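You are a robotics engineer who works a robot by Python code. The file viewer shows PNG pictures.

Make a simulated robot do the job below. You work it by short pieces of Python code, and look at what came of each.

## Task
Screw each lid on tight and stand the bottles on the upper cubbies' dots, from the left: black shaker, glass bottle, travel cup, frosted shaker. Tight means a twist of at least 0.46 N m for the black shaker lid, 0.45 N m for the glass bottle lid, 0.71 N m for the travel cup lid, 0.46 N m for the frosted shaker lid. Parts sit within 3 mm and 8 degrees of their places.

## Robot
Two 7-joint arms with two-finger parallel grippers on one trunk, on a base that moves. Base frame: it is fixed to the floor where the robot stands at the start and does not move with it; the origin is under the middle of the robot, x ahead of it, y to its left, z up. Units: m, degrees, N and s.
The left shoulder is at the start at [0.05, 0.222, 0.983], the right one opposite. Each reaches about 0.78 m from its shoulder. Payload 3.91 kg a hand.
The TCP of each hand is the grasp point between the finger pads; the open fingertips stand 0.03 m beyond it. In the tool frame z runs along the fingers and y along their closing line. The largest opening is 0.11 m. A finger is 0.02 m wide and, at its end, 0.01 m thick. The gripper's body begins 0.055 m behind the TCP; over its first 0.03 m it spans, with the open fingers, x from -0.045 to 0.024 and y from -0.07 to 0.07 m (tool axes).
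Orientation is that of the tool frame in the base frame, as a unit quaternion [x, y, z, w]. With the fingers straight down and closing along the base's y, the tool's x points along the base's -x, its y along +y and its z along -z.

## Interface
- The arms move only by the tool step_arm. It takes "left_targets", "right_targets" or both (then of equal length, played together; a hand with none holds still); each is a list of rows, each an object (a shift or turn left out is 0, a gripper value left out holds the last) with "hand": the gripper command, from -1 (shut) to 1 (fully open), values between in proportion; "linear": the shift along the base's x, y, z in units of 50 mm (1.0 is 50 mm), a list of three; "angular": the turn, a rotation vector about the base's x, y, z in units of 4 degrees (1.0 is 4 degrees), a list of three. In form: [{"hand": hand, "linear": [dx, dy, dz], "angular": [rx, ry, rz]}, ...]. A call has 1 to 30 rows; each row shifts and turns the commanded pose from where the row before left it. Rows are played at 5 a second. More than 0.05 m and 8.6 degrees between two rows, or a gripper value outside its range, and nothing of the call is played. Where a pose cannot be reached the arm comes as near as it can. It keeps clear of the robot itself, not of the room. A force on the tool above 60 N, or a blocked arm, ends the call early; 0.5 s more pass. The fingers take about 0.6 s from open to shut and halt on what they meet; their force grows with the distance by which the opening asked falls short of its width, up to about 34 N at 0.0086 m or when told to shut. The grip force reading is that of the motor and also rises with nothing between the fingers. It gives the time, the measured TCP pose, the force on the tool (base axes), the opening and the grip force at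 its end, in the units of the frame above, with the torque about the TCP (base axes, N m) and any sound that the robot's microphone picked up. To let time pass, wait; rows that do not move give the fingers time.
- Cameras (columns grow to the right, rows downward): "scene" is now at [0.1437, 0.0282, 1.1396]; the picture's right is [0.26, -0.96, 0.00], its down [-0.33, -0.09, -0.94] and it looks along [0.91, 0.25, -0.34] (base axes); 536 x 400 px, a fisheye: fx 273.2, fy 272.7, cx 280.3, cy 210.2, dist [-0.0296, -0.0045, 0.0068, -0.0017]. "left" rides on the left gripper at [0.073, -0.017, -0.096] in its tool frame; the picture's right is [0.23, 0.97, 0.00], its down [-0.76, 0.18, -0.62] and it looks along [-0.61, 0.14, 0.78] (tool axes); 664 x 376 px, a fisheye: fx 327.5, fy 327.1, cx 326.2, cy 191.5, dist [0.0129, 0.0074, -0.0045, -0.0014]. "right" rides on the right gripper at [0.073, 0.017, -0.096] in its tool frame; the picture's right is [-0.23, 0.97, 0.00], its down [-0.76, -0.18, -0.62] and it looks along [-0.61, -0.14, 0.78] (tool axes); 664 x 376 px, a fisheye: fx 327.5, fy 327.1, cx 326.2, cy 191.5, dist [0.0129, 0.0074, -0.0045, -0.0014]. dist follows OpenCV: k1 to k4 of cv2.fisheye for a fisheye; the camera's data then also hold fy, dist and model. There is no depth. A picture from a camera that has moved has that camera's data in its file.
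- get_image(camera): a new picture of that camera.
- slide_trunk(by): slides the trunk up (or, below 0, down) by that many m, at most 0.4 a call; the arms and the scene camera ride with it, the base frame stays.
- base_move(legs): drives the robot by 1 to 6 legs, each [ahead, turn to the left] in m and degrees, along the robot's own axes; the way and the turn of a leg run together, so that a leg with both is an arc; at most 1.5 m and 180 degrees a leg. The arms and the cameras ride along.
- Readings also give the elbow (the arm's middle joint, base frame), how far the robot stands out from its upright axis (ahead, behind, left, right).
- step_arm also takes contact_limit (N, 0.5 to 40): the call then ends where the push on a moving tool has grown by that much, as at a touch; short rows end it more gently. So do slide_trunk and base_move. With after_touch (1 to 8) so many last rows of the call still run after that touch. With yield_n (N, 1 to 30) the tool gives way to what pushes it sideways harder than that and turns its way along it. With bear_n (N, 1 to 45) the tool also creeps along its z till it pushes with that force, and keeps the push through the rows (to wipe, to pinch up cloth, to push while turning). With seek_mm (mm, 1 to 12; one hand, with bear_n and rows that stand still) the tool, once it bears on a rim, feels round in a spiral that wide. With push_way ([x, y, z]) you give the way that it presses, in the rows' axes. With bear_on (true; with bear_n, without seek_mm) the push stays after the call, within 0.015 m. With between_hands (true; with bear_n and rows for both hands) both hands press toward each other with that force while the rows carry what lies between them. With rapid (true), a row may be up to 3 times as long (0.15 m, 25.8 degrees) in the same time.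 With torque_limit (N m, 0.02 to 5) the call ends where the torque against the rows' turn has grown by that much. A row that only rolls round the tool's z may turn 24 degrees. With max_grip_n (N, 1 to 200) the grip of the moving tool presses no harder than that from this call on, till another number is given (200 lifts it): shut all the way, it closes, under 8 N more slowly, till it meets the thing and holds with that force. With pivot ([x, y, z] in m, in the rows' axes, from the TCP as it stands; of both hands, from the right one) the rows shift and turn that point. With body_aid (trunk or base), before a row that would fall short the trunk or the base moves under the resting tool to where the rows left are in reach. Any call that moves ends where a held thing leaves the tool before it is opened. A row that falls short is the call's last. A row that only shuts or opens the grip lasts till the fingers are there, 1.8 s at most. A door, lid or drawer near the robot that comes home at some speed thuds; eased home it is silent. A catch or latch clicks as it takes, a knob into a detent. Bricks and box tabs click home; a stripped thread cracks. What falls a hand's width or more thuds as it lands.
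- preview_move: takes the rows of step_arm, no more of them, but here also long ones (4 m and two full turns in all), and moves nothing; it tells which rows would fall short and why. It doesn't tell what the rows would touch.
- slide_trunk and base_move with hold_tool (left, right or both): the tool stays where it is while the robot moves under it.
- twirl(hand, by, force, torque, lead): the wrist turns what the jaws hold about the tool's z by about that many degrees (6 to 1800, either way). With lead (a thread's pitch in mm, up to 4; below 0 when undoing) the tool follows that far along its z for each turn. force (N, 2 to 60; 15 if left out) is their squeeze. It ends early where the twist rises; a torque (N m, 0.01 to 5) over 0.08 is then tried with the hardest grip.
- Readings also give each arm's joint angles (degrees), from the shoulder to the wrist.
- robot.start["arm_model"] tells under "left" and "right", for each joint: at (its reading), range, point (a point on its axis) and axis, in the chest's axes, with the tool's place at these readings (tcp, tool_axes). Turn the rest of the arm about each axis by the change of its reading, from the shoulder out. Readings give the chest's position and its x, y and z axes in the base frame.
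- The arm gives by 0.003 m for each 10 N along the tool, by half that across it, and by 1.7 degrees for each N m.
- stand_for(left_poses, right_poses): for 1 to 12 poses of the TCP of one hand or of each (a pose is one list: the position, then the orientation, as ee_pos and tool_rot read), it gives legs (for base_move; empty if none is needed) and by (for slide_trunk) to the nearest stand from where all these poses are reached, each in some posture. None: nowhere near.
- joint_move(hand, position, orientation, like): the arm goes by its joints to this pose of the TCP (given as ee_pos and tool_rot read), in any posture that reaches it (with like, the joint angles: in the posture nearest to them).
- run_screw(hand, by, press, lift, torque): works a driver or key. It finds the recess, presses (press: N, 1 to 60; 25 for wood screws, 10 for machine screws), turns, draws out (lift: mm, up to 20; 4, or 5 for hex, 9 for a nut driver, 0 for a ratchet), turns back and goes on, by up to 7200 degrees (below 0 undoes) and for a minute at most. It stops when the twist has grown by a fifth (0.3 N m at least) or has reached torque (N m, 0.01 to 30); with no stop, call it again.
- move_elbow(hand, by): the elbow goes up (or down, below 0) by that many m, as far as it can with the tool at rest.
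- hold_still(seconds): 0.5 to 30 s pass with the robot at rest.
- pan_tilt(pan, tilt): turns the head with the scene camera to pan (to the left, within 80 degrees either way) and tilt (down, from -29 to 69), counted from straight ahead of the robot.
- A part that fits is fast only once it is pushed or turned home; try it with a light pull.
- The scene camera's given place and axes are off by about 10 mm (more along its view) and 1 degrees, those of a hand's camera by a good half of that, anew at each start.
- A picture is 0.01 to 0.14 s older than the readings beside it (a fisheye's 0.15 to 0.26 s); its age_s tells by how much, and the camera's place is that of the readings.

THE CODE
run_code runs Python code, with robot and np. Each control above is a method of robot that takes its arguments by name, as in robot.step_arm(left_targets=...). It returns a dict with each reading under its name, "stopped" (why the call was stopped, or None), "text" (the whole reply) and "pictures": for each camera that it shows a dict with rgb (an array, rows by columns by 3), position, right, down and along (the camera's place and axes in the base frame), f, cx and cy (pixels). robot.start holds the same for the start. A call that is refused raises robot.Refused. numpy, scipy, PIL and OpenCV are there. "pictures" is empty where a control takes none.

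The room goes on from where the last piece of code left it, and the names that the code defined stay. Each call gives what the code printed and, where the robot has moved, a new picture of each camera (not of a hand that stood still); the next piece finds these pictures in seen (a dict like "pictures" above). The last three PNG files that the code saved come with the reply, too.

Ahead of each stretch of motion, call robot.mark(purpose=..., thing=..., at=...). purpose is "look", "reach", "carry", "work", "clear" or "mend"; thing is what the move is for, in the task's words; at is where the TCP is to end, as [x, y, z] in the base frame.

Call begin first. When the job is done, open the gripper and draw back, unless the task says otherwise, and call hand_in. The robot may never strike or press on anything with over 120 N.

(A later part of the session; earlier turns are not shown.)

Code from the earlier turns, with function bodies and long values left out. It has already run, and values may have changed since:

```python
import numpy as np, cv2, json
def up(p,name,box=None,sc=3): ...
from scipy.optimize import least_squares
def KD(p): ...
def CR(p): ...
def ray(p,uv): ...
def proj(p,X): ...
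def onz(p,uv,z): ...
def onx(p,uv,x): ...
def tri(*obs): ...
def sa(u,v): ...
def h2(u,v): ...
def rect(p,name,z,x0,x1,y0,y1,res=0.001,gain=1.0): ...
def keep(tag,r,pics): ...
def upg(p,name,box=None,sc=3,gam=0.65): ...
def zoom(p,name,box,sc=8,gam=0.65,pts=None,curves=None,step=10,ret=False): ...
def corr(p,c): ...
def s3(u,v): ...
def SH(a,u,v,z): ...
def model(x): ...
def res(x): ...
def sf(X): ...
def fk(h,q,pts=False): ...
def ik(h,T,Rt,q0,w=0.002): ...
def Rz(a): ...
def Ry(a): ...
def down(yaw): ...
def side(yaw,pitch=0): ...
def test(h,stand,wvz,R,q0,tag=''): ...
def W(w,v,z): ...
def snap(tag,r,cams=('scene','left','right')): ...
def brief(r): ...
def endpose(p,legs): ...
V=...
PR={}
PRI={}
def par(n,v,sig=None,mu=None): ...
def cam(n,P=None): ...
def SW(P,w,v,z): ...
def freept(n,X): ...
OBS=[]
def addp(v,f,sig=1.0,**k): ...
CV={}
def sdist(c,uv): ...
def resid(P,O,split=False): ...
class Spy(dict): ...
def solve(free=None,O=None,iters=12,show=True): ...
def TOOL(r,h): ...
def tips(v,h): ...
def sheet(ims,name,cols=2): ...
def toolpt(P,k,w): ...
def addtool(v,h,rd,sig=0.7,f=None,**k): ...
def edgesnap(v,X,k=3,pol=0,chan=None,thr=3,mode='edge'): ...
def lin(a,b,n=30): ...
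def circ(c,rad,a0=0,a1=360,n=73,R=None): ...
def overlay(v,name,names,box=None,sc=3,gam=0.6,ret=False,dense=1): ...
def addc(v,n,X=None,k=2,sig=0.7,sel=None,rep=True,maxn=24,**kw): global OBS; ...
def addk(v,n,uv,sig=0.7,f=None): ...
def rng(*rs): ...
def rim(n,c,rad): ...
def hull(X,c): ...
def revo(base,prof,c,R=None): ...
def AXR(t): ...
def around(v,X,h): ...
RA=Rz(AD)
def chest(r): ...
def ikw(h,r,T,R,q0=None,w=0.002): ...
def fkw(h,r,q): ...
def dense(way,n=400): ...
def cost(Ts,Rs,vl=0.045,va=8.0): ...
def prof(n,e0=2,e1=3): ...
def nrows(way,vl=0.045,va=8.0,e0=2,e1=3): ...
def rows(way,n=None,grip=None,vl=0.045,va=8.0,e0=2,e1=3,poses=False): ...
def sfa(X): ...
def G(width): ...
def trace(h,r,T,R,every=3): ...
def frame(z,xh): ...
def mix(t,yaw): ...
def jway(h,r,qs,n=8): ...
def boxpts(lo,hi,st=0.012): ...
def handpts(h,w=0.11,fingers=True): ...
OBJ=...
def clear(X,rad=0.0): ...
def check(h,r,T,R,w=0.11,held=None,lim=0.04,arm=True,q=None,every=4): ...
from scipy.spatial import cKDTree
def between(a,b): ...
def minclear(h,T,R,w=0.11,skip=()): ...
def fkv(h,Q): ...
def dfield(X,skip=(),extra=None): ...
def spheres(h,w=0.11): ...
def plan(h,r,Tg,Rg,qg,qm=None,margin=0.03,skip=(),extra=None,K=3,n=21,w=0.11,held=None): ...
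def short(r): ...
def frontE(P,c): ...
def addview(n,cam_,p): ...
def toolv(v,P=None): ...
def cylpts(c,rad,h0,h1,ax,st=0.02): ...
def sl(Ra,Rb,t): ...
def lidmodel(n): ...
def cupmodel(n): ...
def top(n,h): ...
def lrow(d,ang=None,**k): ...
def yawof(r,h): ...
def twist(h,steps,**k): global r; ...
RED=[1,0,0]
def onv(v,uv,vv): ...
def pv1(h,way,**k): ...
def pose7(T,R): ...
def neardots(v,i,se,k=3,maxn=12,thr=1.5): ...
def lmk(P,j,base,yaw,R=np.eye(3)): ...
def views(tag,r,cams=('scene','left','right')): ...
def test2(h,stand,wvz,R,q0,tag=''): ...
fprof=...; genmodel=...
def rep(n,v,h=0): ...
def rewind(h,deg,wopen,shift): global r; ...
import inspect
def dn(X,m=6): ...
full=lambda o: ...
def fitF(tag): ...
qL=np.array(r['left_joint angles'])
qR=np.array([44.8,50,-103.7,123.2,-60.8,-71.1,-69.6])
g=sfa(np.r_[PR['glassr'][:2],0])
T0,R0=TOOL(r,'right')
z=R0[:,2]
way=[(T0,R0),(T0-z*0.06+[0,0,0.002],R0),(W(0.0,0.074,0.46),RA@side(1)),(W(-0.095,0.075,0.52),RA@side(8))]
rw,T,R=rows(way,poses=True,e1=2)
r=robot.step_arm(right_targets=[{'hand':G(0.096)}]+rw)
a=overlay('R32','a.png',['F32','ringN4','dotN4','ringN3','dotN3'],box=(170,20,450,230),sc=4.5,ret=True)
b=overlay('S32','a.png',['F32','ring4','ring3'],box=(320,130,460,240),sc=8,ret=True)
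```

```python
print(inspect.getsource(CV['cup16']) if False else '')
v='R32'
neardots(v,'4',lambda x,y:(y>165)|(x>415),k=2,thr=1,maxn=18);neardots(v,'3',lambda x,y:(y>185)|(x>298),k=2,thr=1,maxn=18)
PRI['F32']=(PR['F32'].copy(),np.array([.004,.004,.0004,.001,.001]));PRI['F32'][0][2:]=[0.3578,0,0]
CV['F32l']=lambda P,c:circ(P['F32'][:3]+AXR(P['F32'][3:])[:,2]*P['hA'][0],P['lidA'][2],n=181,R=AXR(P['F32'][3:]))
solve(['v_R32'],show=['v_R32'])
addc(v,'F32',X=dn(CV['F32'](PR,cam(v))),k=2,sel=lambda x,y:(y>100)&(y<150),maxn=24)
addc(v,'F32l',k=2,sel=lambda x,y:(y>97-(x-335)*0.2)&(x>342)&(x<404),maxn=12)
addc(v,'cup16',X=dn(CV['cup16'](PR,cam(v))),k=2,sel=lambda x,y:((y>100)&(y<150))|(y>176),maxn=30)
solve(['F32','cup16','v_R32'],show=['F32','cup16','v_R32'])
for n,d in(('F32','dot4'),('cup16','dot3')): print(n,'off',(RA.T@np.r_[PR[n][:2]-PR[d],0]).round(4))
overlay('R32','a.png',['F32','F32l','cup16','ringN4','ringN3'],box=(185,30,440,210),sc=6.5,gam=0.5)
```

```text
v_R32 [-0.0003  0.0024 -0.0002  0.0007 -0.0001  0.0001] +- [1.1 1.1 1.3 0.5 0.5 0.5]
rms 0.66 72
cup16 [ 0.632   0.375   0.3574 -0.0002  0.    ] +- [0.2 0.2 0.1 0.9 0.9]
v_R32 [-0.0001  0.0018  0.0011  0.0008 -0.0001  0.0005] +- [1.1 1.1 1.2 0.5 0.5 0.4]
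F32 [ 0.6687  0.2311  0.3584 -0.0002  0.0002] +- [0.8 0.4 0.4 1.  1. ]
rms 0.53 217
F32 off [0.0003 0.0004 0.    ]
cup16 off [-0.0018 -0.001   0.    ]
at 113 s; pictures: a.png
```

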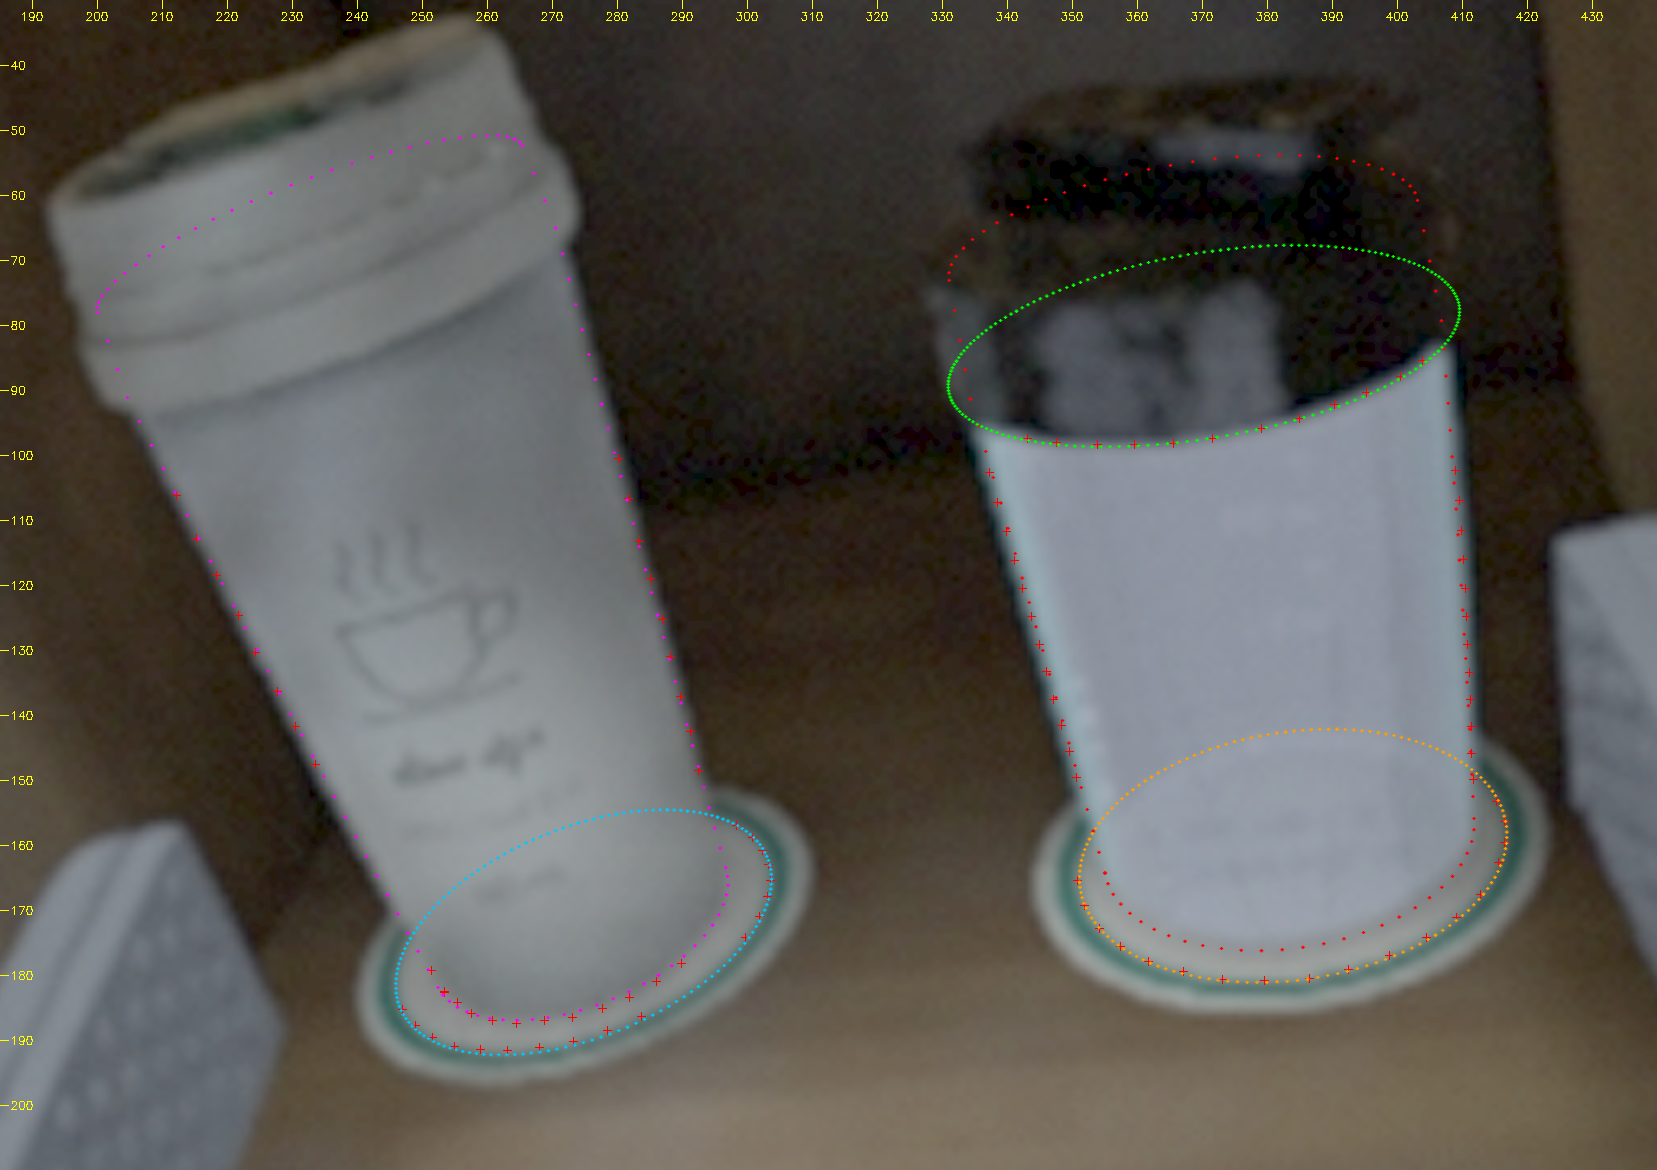

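```python
print(PR['cupP'],PRI.get('cup16'))
cp=lambda P:[(0.003,P['cupP'][0]),(0.14,P['cupP'][1])]
c=cam('R32');a=CV['cup16'](PR,c);print(a[:,2].min(),a[:,2].max())
PR['cup32']=PR['cup16'].copy();PRI['cup32']=(PR['cup32'].copy(),np.array([.004,.004,.0004,.001,.001]))
def _c32(P,c):
    Q=P if isinstance(P,dict) else P
    d=P['cup32'][:3]-PR['cup16'][:3];P2=dict(PR);P2['cup16']=np.array(P['cup32']);return CV['cup16'](P2,c)
CV['cup32']=_c32
addc('R32','cup32',X=dn(CV['cup32'](PR,cam('R32'))),k=2,sel=lambda x,y:((y>100)&(y<150))|(y>176),maxn=40)
keep=PR['dot3'].copy()
O=[o for o in OBS if o[0]=='R32' and o[2] in('cup32','ringN3','dotN3')]
solve(['cup32','dot3'],O=O,show=['cup32','dot3'])
print('off',(RA.T@np.r_[PR['cup32'][:2]-PR['dot3'],0]).round(4));PR['dot3']=keep
```

```text
[0.0329 0.0414 0.0403] (array([0.6338, 0.3764, 0.358 , 0.    , 0.    ]), array([0.01 , 0.01 , 0.002, 0.001, 0.001]))
0.3614257817119981 0.5190412829903435
dot3 [0.6338 0.3765] +- [0.3 0.3]
cup32 [ 0.631   0.3741  0.3574 -0.0004 -0.0001] +- [0.5 0.5 0.4 1.  1. ]
rms 0.63 76
off [-0.0033 -0.0017  0.    ]
at 113 s; pictures: none, as the robot has not moved
```

```python
ims=[]
for v in ['R15','R16','S16','S17','S29','S32','R30','R31','L29','R17','L17','L16']:
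    if v not in V: continue
    c=cam(v);uv=proj(c,np.r_[PR['dot3'],0.358]);uv2=proj(c,np.r_[PR['dot3'],0.52])
    d=np.r_[PR['dot3'],0.358]-c['position'];ds=RA.T@d
    print(v,uv.round(0),uv2.round(0),'dist %.2f az %.0f el %.0f'%(np.linalg.norm(d),np.degrees(np.arctan2(ds[1],ds[0])),np.degrees(np.arctan2(-ds[2],np.hypot(*ds[:2])))))
    s=c['f']/np.linalg.norm(d)*0.1;m=(uv*2+uv2)/3
    ims.append(overlay(v,'x',['cup16','ringN3'],box=(m[0]-s*1.1,m[1]-s*1.1,m[0]+s*1.1,m[1]+s*1.1),sc=250/s,gam=0.5,ret=True))
sheet(ims,'a.png',4)
```

```text
R15 [346. 267.] [239. -87.] dist 0.18 az 35 el 51
R16 [342. 173.] [287. -40.] dist 0.26 az 30 el 35
S16 [275. 206.] [274. 157.] dist 0.74 az 2 el 45
S17 [276. 253.] [275. 220.] dist 0.91 az 2 el 55
S29 [346. 193.] [356. 147.] dist 0.80 az -4 el 41
S32 [346. 193.] [356. 146.] dist 0.80 az -4 el 41
R30 [140. 296.] [-6. 96.] dist 0.25 az 56 el 36
R31 [136. 294.] [-11.  89.] dist 0.25 az 56 el 35
L29 [32. 31.] [-38.  68.] dist 0.67 az -24 el 42
R17 [192. 282.] [147. 227.] dist 0.69 az 48 el 41
L17 [238. 114.] [219. 151.] dist 0.76 az -21 el 61
L16 [210. 168.] [179. 237.] dist 0.57 az -21 el 51
at 113 s; pictures: none, as the robot has not moved
```

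View /workdir/runs/start0/a.png

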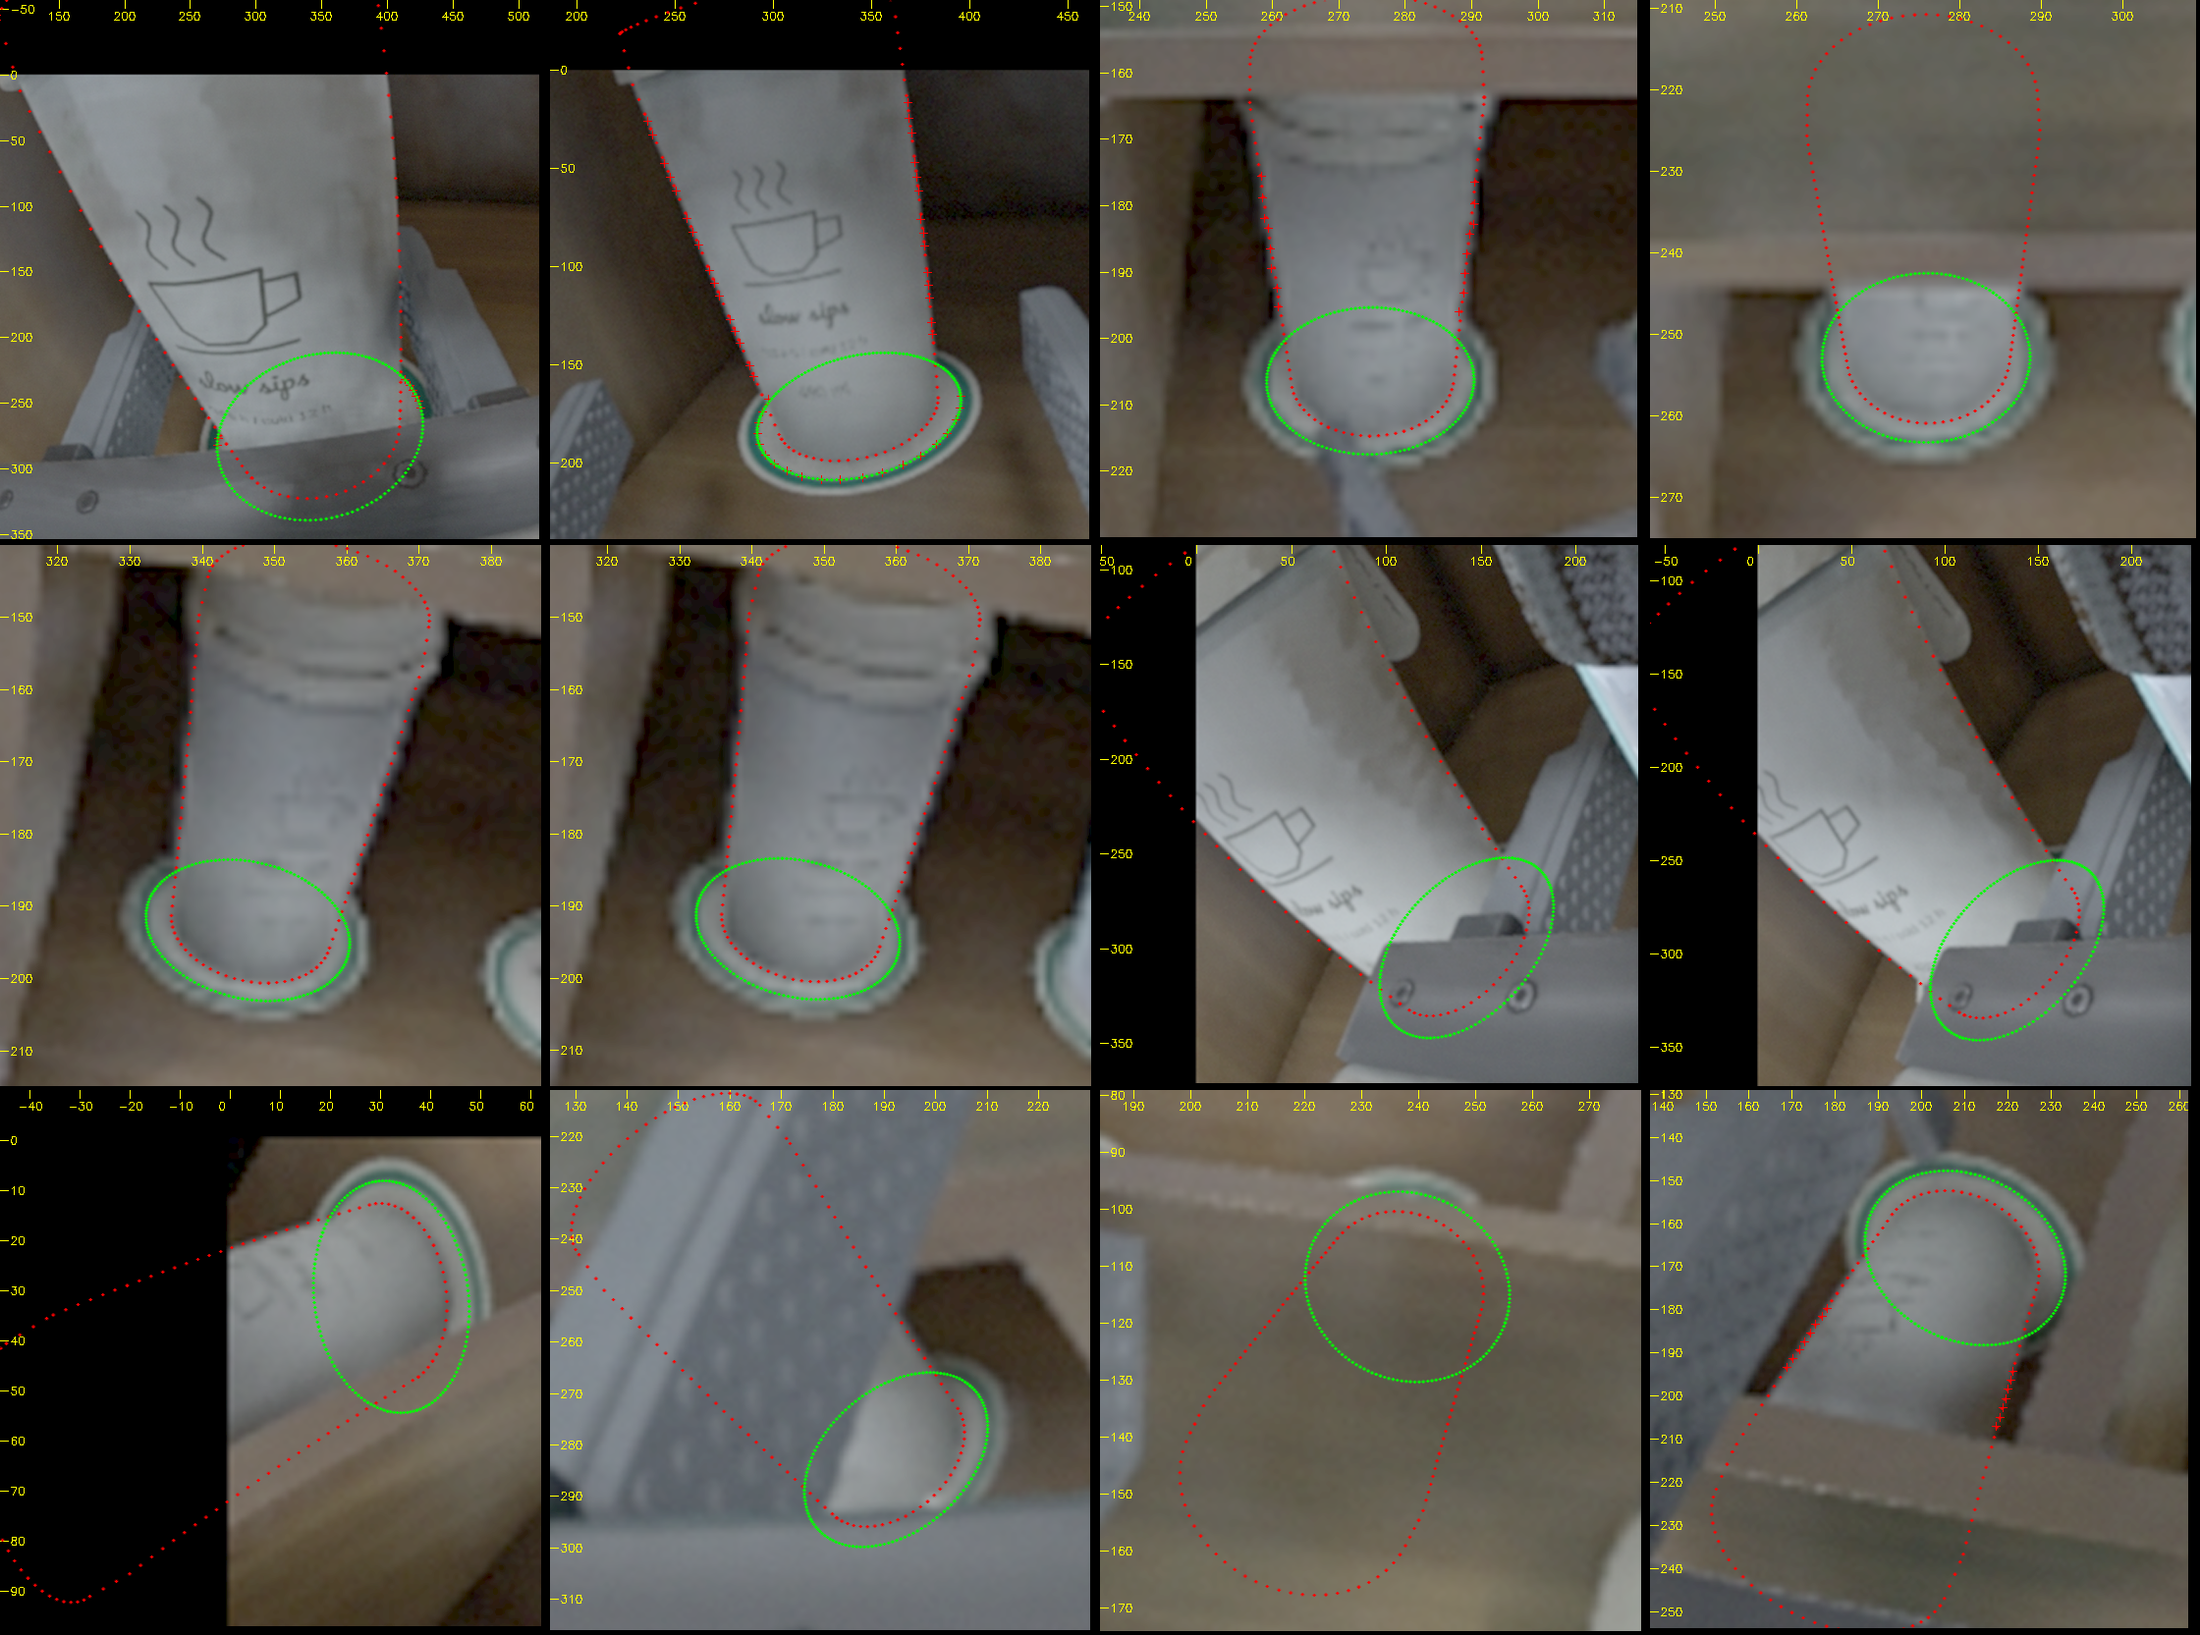

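```python
def latoff(v,n,dot,h0=0.03,h1=0.10,k=2,ringsel=None,tie=True,ex=None):
    c=cam(v);ctr=np.r_[PR['dot'+dot],PR['zd'][0]];d=ctr-c['position'];u=d[:2]/np.linalg.norm(d[:2]);lat=np.array([-u[1],u[0],0])
    X=dn(CV[n](PR,c),10);X=X[(X[:,2]>0.357+h0)&(X[:,2]<0.357+h1)];out=[]
    for sg in(1,-1):
        Xs=X[((X-ctr)@lat)*sg>0];Xs=Xs[np.argsort(Xs[:,2])];uv=edgesnap(v,Xs,k,thr=3)
        if ex is not None and len(uv): uv=uv[ex(uv[:,0],uv[:,1])]
        if len(uv)<3: return None
        m=proj(c,Xs);t=np.gradient(m,axis=0);t/=np.linalg.norm(t,axis=1)[:,None];nn=np.stack([t[:,1],-t[:,0]],1)
        j=cKDTree(m).query(uv)[1];g=((proj(c,Xs+lat*0.001)-m)*nn).sum(1)
        out.append(np.median(((uv-m[j])*nn[j]).sum(1)/g[j]))
    ro=np.zeros(2)
    if tie:
        Xr=circ(ctr,PR['rN'][0],n=361);uv=edgesnap(v,Xr,1.5,pol=1,chan=RED,thr=2.5)
        hull_=proj(c,CV[n](PR,c)).astype(np.float32);uv=np.array([q for q in uv if cv2.pointPolygonTest(hull_,(float(q[0]),float(q[1])),True)<-2])
        if ringsel is not None: uv=uv[ringsel(uv[:,0],uv[:,1])]
        P=onz(c,uv,ctr[2])[:,:2];f=least_squares(lambda z:(np.linalg.norm(P-ctr[:2]-z[:2]/1000,axis=1)*1000-z[2]),[0,0,42],loss='cauchy',f_scale=0.6);ro=f.x[:2]
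    base=((PR[n][:2]-ctr[:2])@lat[:2])*1000
    res=base+np.mean(out)-ro@lat[:2];ls=RA.T@lat
    print(v,'az %.0f'%np.degrees(np.arctan2(-ls[0],ls[1])),'edges',np.round(out,2),'ring',np.round(ro@lat[:2],2),'lateral mm %.2f'%res);return ls[:2],res
E=[latoff(v,'cup16','3',0.045,0.10) for v in('S16','S29','S30','S31','S32')]
E+=[latoff('R16','cup16','3',0.035,0.11),latoff('R32','cup16','3',0.035,0.11),latoff('L16','cup16','3',0.04,0.085)]
E+=[latoff(v,'cup16','3',0.04,0.09,k=3,tie=False) for v in('R30','R31')]
Aa=np.array([e[0] for e in E if e]);b=np.array([e[1] for e in E if e]);x=np.linalg.lstsq(Aa,b,rcond=None)[0];print(x,np.linalg.norm(x),(Aa@x-b).round(2))
```

```text
S16 az 2 edges [0.39 0.01] ring -0.31 lateral mm -0.41
S29 az -4 edges [ 0.23 -0.13] ring 0.05 lateral mm -1.08
S30 az -4 edges [0.27 0.02] ring 0.1 lateral mm -1.03
S31 az -4 edges [0.35 0.07] ring 0.14 lateral mm -1.01
S32 az -4 edges [0.3  0.01] ring 0.12 lateral mm -1.04
R16 az 30 edges [ 0.02 -0.02] ring -0.04 lateral mm 0.11
R32 az 28 edges [ 0.3  -0.37] ring -0.08 lateral mm 0.05
L16 az -21 edges [0.21 0.27] ring -0.1 lateral mm -1.21
R30 az 56 edges [-1.2  -1.07] ring 0.0 lateral mm -0.16
R31 az 56 edges [-0.74 -0.68] ring 0.0 lateral mm 0.28
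[-0.9336 -0.8282] 1.2480232978079162 [-0.4   0.2   0.15  0.12  0.16 -0.37 -0.34  0.11  0.47  0.04]
at 113 s; pictures: none, as the robot has not moved
```

```python
robot.mark(purpose='reach',thing='glass bottle',at=[float(a) for a in W(0.063,0.364,0.70)])
r=robot.slide_trunk(by=0.222);short(r);print(sfa(r['chest position']))
views(33,r)
if r['stopped'] is None and r['right_ee_pos'][2]>0.72:
    r=robot.base_move(legs=[[0.238,-20]]);short(r);print(sfa(r['chest position']),r['robot x, y, heading'])
    views(34,r)
```

```text
t 116.3 stopped: None
left [-0.259   0.4875  0.9315] z [ 0.  0. -1.] x [-0.63  -0.777  0.   ] w 0.1103 g 0.1 F [0.0, -1.1, -0.8] M [0.0, 0.03, 0.0] 
   q [106.4, 47.6, -82.0, 114.5, 108.8, -103.3, 105.9] elb [-0.433  0.703  1.048]
right [-0.097   0.0739  0.7417] z [ 0.99   0.139 -0.004] x [ 0.004 -0.003  1.   ] w 0.0958 g 0.0 F [0.0, 0.0, -0.1] M [0.02, 0.01, -0.01] 
   q [42.1, 65.1, -95.9, 125.4, -53.1, -80.6, -64.5] elb [-0.307 -0.207  0.877]
[-0.5718  0.222   0.9852]
Traceback (most recent call last):
  File "code97", line 3, in <module>
    views(33,r)
    ~~~~~^^^^^^
  File "code49", line 4, in views
    time.sleep(0.45);_views(tag,r,cams)
                     ~~~~~~^^^^^^^^^^^^
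  File "code22", line 10, in views
    P=snap(tag,r,cams)
  File "code7", line 6, in snap
    keep(tag,r,out); return out
    ~~~~^^^^^^^^^^^
TypeError: 'numpy.ndarray' object is not callable
at 116 s; pictures: scene, right, left
```

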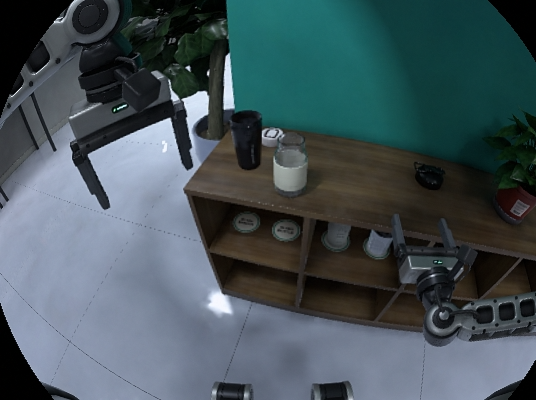

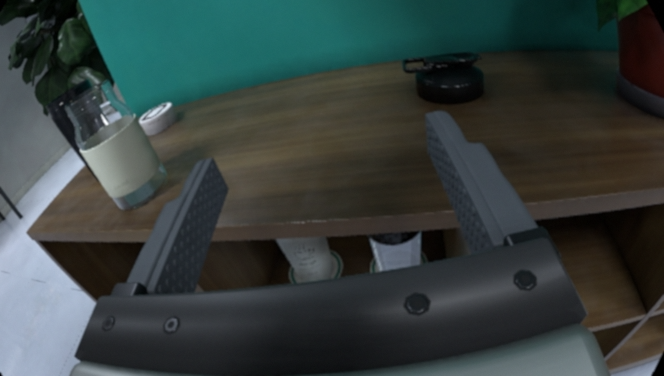

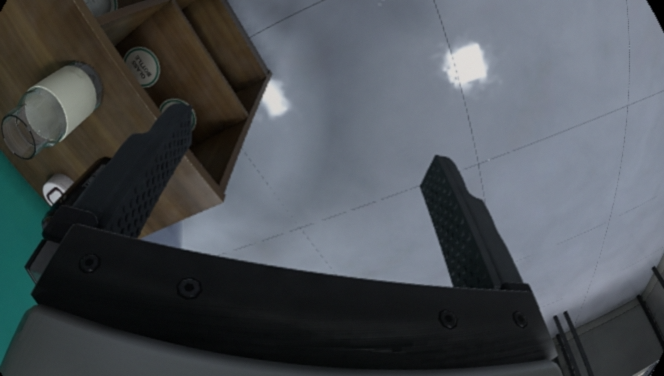

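```python
def keep(tag,r,out): pass
views(33,r)
print('R33' in V)
r=robot.base_move(legs=[[0.238,-20]]);short(r);print(sfa(r['chest position']),r['robot x, y, heading'])
views(34,r)
```

```text
True
t 118.2 stopped: None
left [0.0461 0.3863 0.9319] z [ 0.002  0.    -1.   ] x [-0.854 -0.52  -0.002] w 0.1103 g 0.0 F [-0.5, 0.6, 0.7] M [-0.01, -0.05, -0.02] 
   q [106.5, 47.4, -82.0, 114.4, 108.9, -103.4, 106.0] elb [-0.043  0.65   1.049]
right [ 0.061  -0.0577  0.7432] z [ 0.979 -0.202 -0.003] x [ 0.002 -0.005  1.   ] w 0.0958 g 0.0 F [0.0, -0.6, -0.4] M [-0.01, 0.04, -0.01] 
   q [42.1, 65.2, -95.8, 125.5, -53.1, -80.5, -64.6] elb [-0.233 -0.251  0.879]
[-0.3366  0.2429  0.9855] [0.1508, 0.2868, 8.6]
at 118 s; pictures: scene, right, left
```

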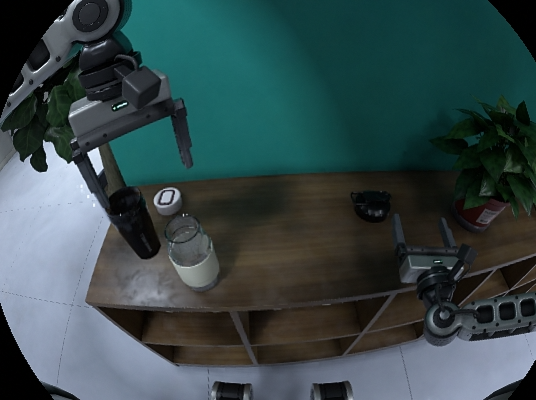

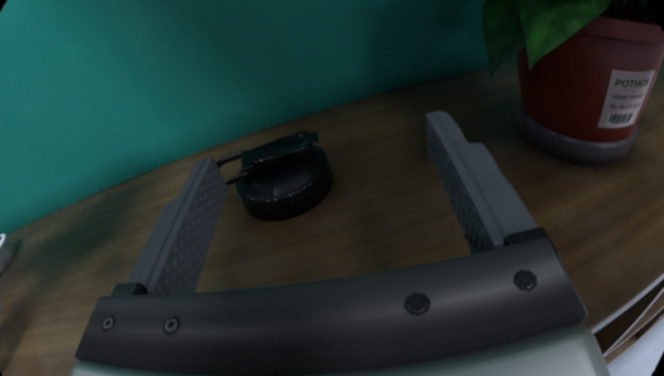

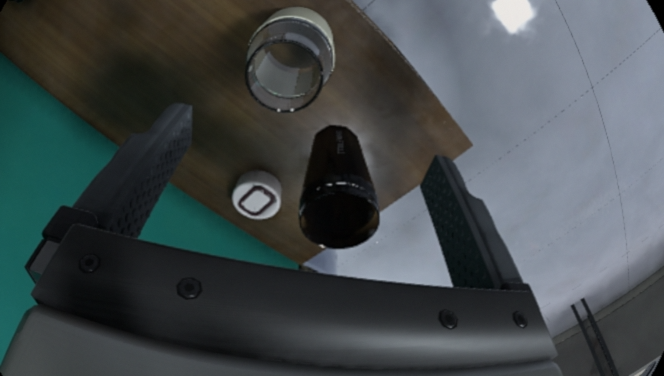

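```python
a=overlay('L34','a.png',['glassr','lidS','blackr','black'],box=(215,0,400,260),sc=4.5,gam=0.5,ret=True)
b=overlay('S34','a.png',['glassr','lidS','blackr','black'],box=(95,170,240,305),sc=8,gam=0.5,ret=True)
c_=overlay('R33','a.png',['glassr','lidS'],box=(50,55,195,220),sc=6.5,gam=0.5,ret=True)
d_=overlay('L33','a.png',['glassr','lidS'],box=(0,50,130,220),sc=6.5,gam=0.5,ret=True)
sheet([a,b,c_,d_],'a.png',2)
```

```text
at 118 s; pictures: none, as the robot has not moved
```

View /workdir/runs/start0/a.png

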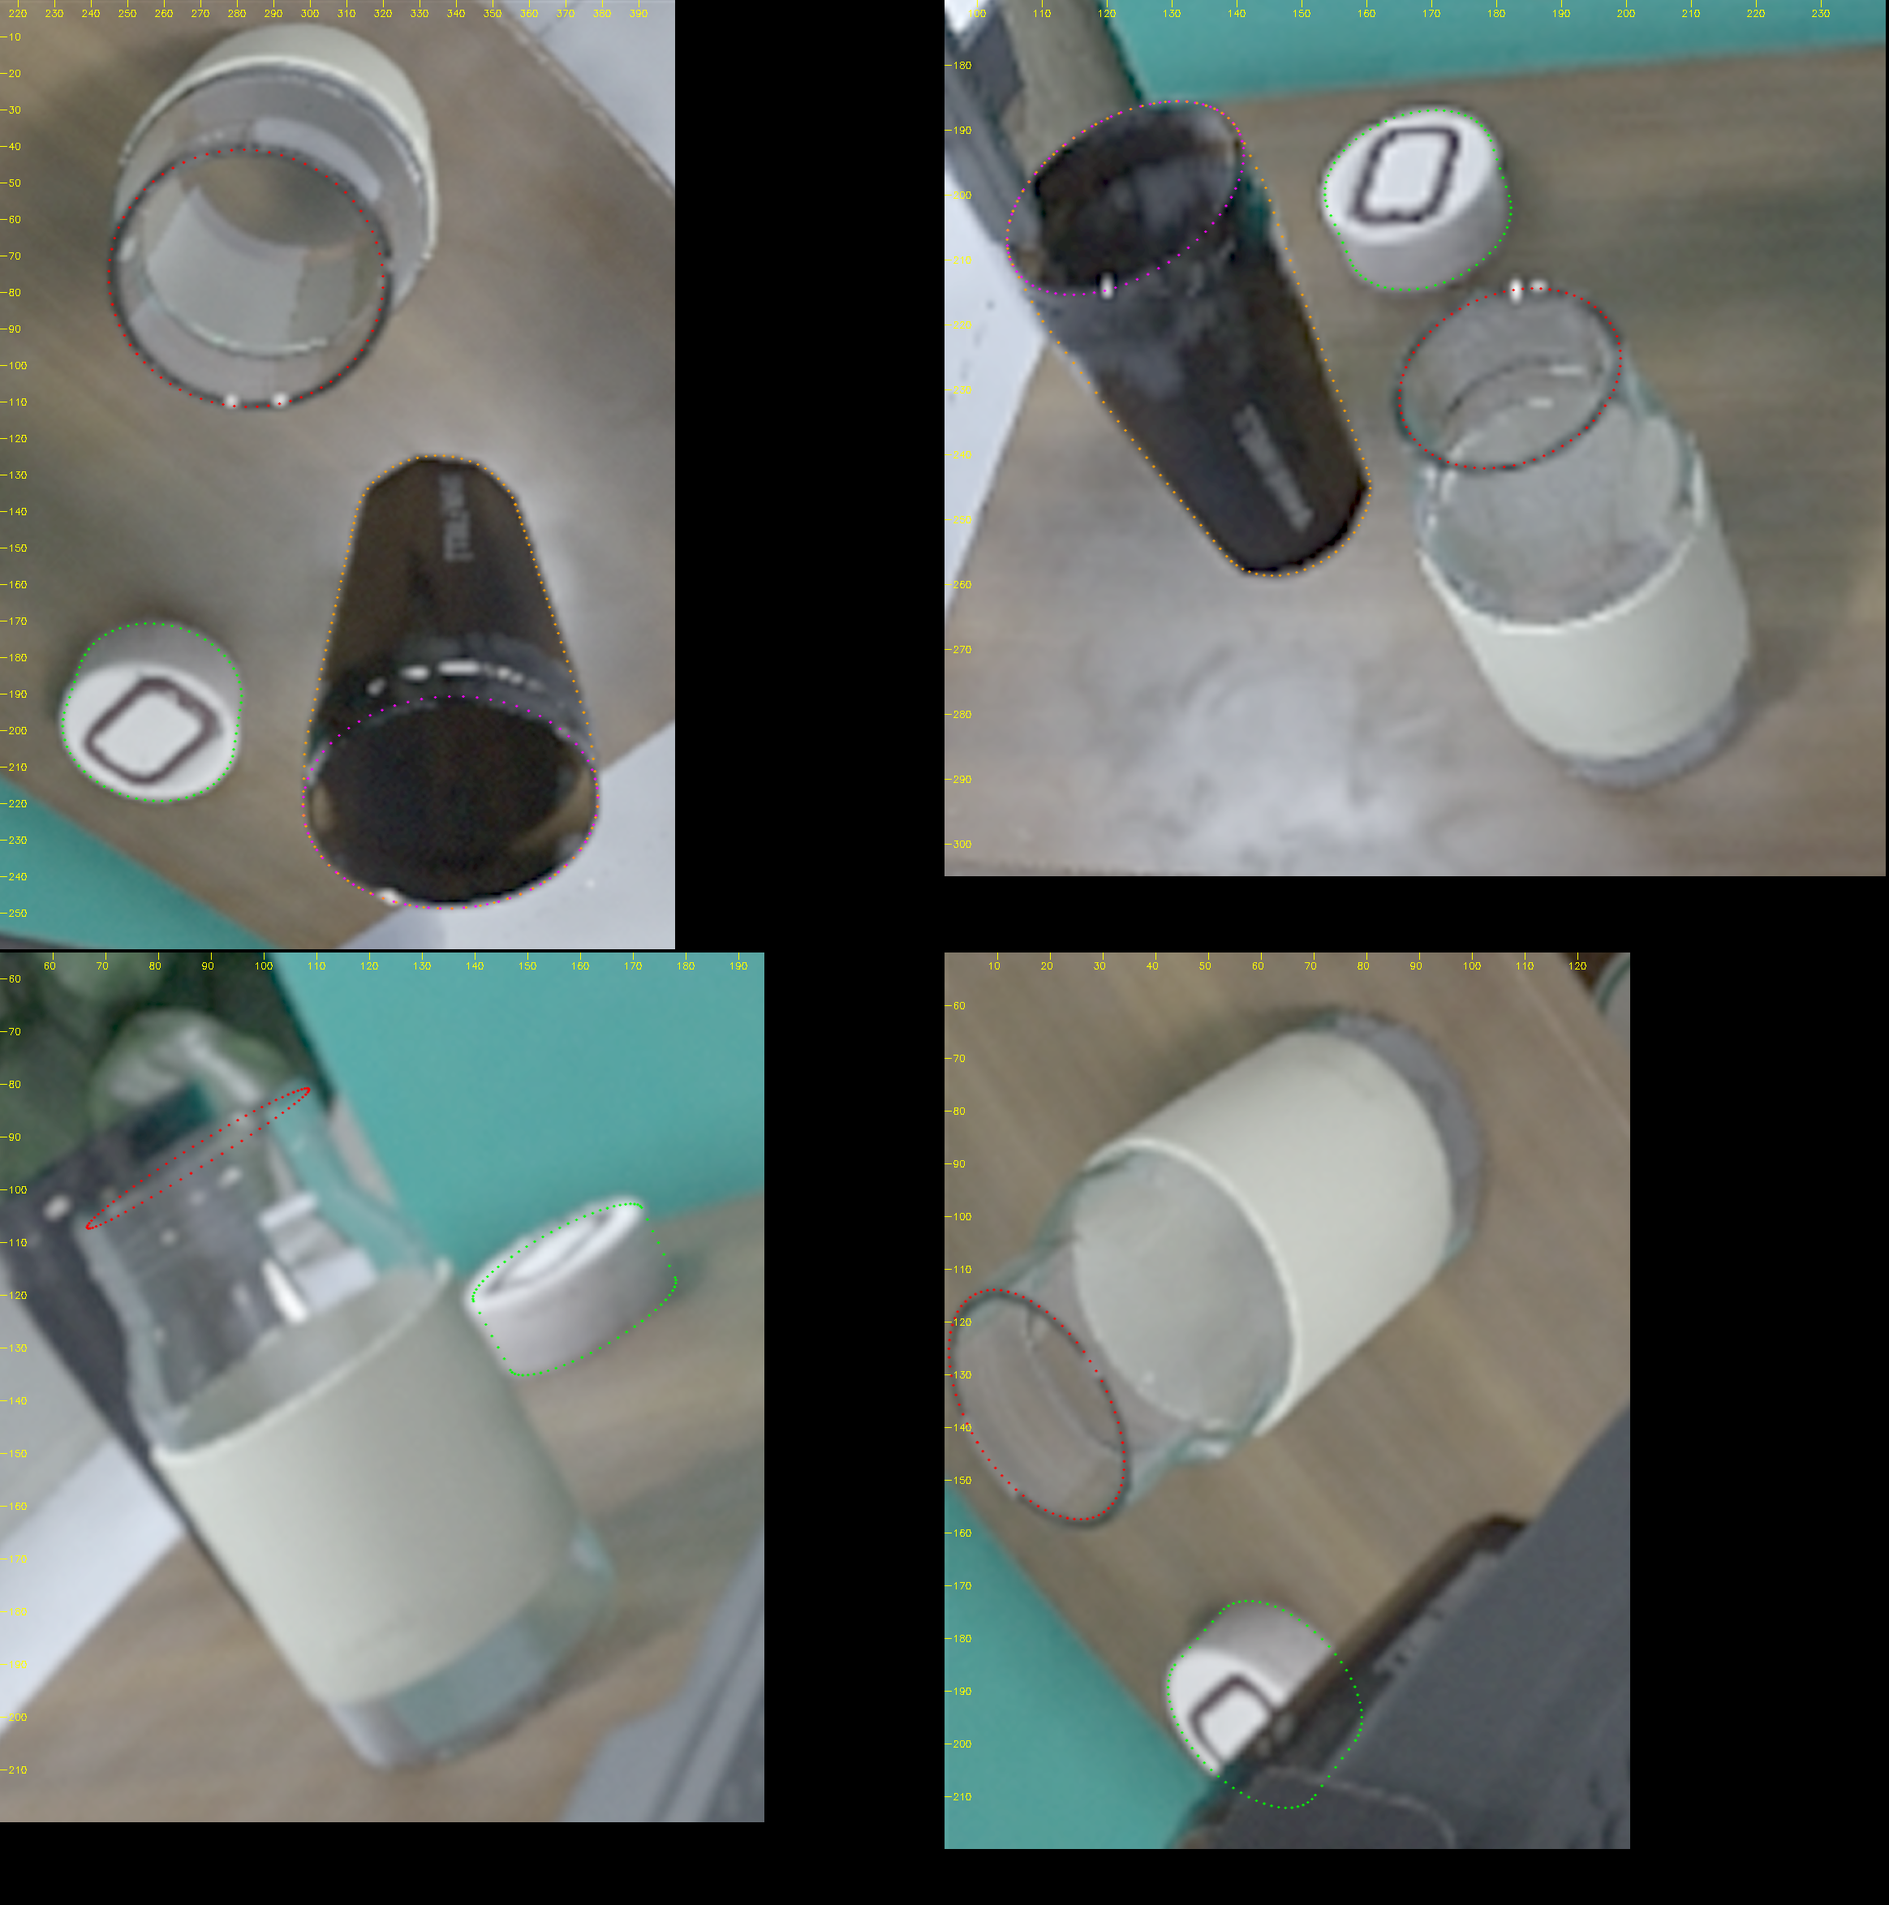

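```python
PR['glP']=np.array([0.0405,0.017,0.094])  # sleeve radius, lower, upper
PR['G34']=np.r_[PR['glassr'][:2],0.6361,0,0];PRI['G34']=(PR['G34'].copy(),np.array([.003,.003,.0003,.0005,.0005]))
gprof=lambda P:[(P['glP'][1],P['glP'][0]),(P['glP'][2],P['glP'][0])]
def genglass(n):
    genmodel(n,gprof)
    CV[n+'u']=lambda P,c:circ(P[n][:3]+AXR(P[n][3:])[:,2]*P['glP'][2],P['glP'][0],n=121,R=AXR(P[n][3:]))
    CV[n+'r']=lambda P,c:circ(P[n][:3]+AXR(P[n][3:])[:,2]*P['glR'][0],P['glR'][1],n=121,R=AXR(P[n][3:]))
PR['glR']=np.array([0.1475,0.0294]);genglass('G34')
a=overlay('L34','a.png',['G34','G34u','G34r'],box=(230,0,350,120),sc=8,gam=0.5,ret=True)
b=overlay('S34','a.png',['G34','G34u','G34r'],box=(145,205,240,300),sc=10,gam=0.5,ret=True)
c_=overlay('R33','a.png',['G34','G34u','G34r'],box=(50,70,195,220),sc=6.5,gam=0.5,ret=True)
d_=overlay('L33','a.png',['G34','G34u','G34r'],box=(0,50,120,170),sc=8,gam=0.5,ret=True)
sheet([a,b,c_,d_],'a.png',2)
```

```text
at 118 s; pictures: a.png
```

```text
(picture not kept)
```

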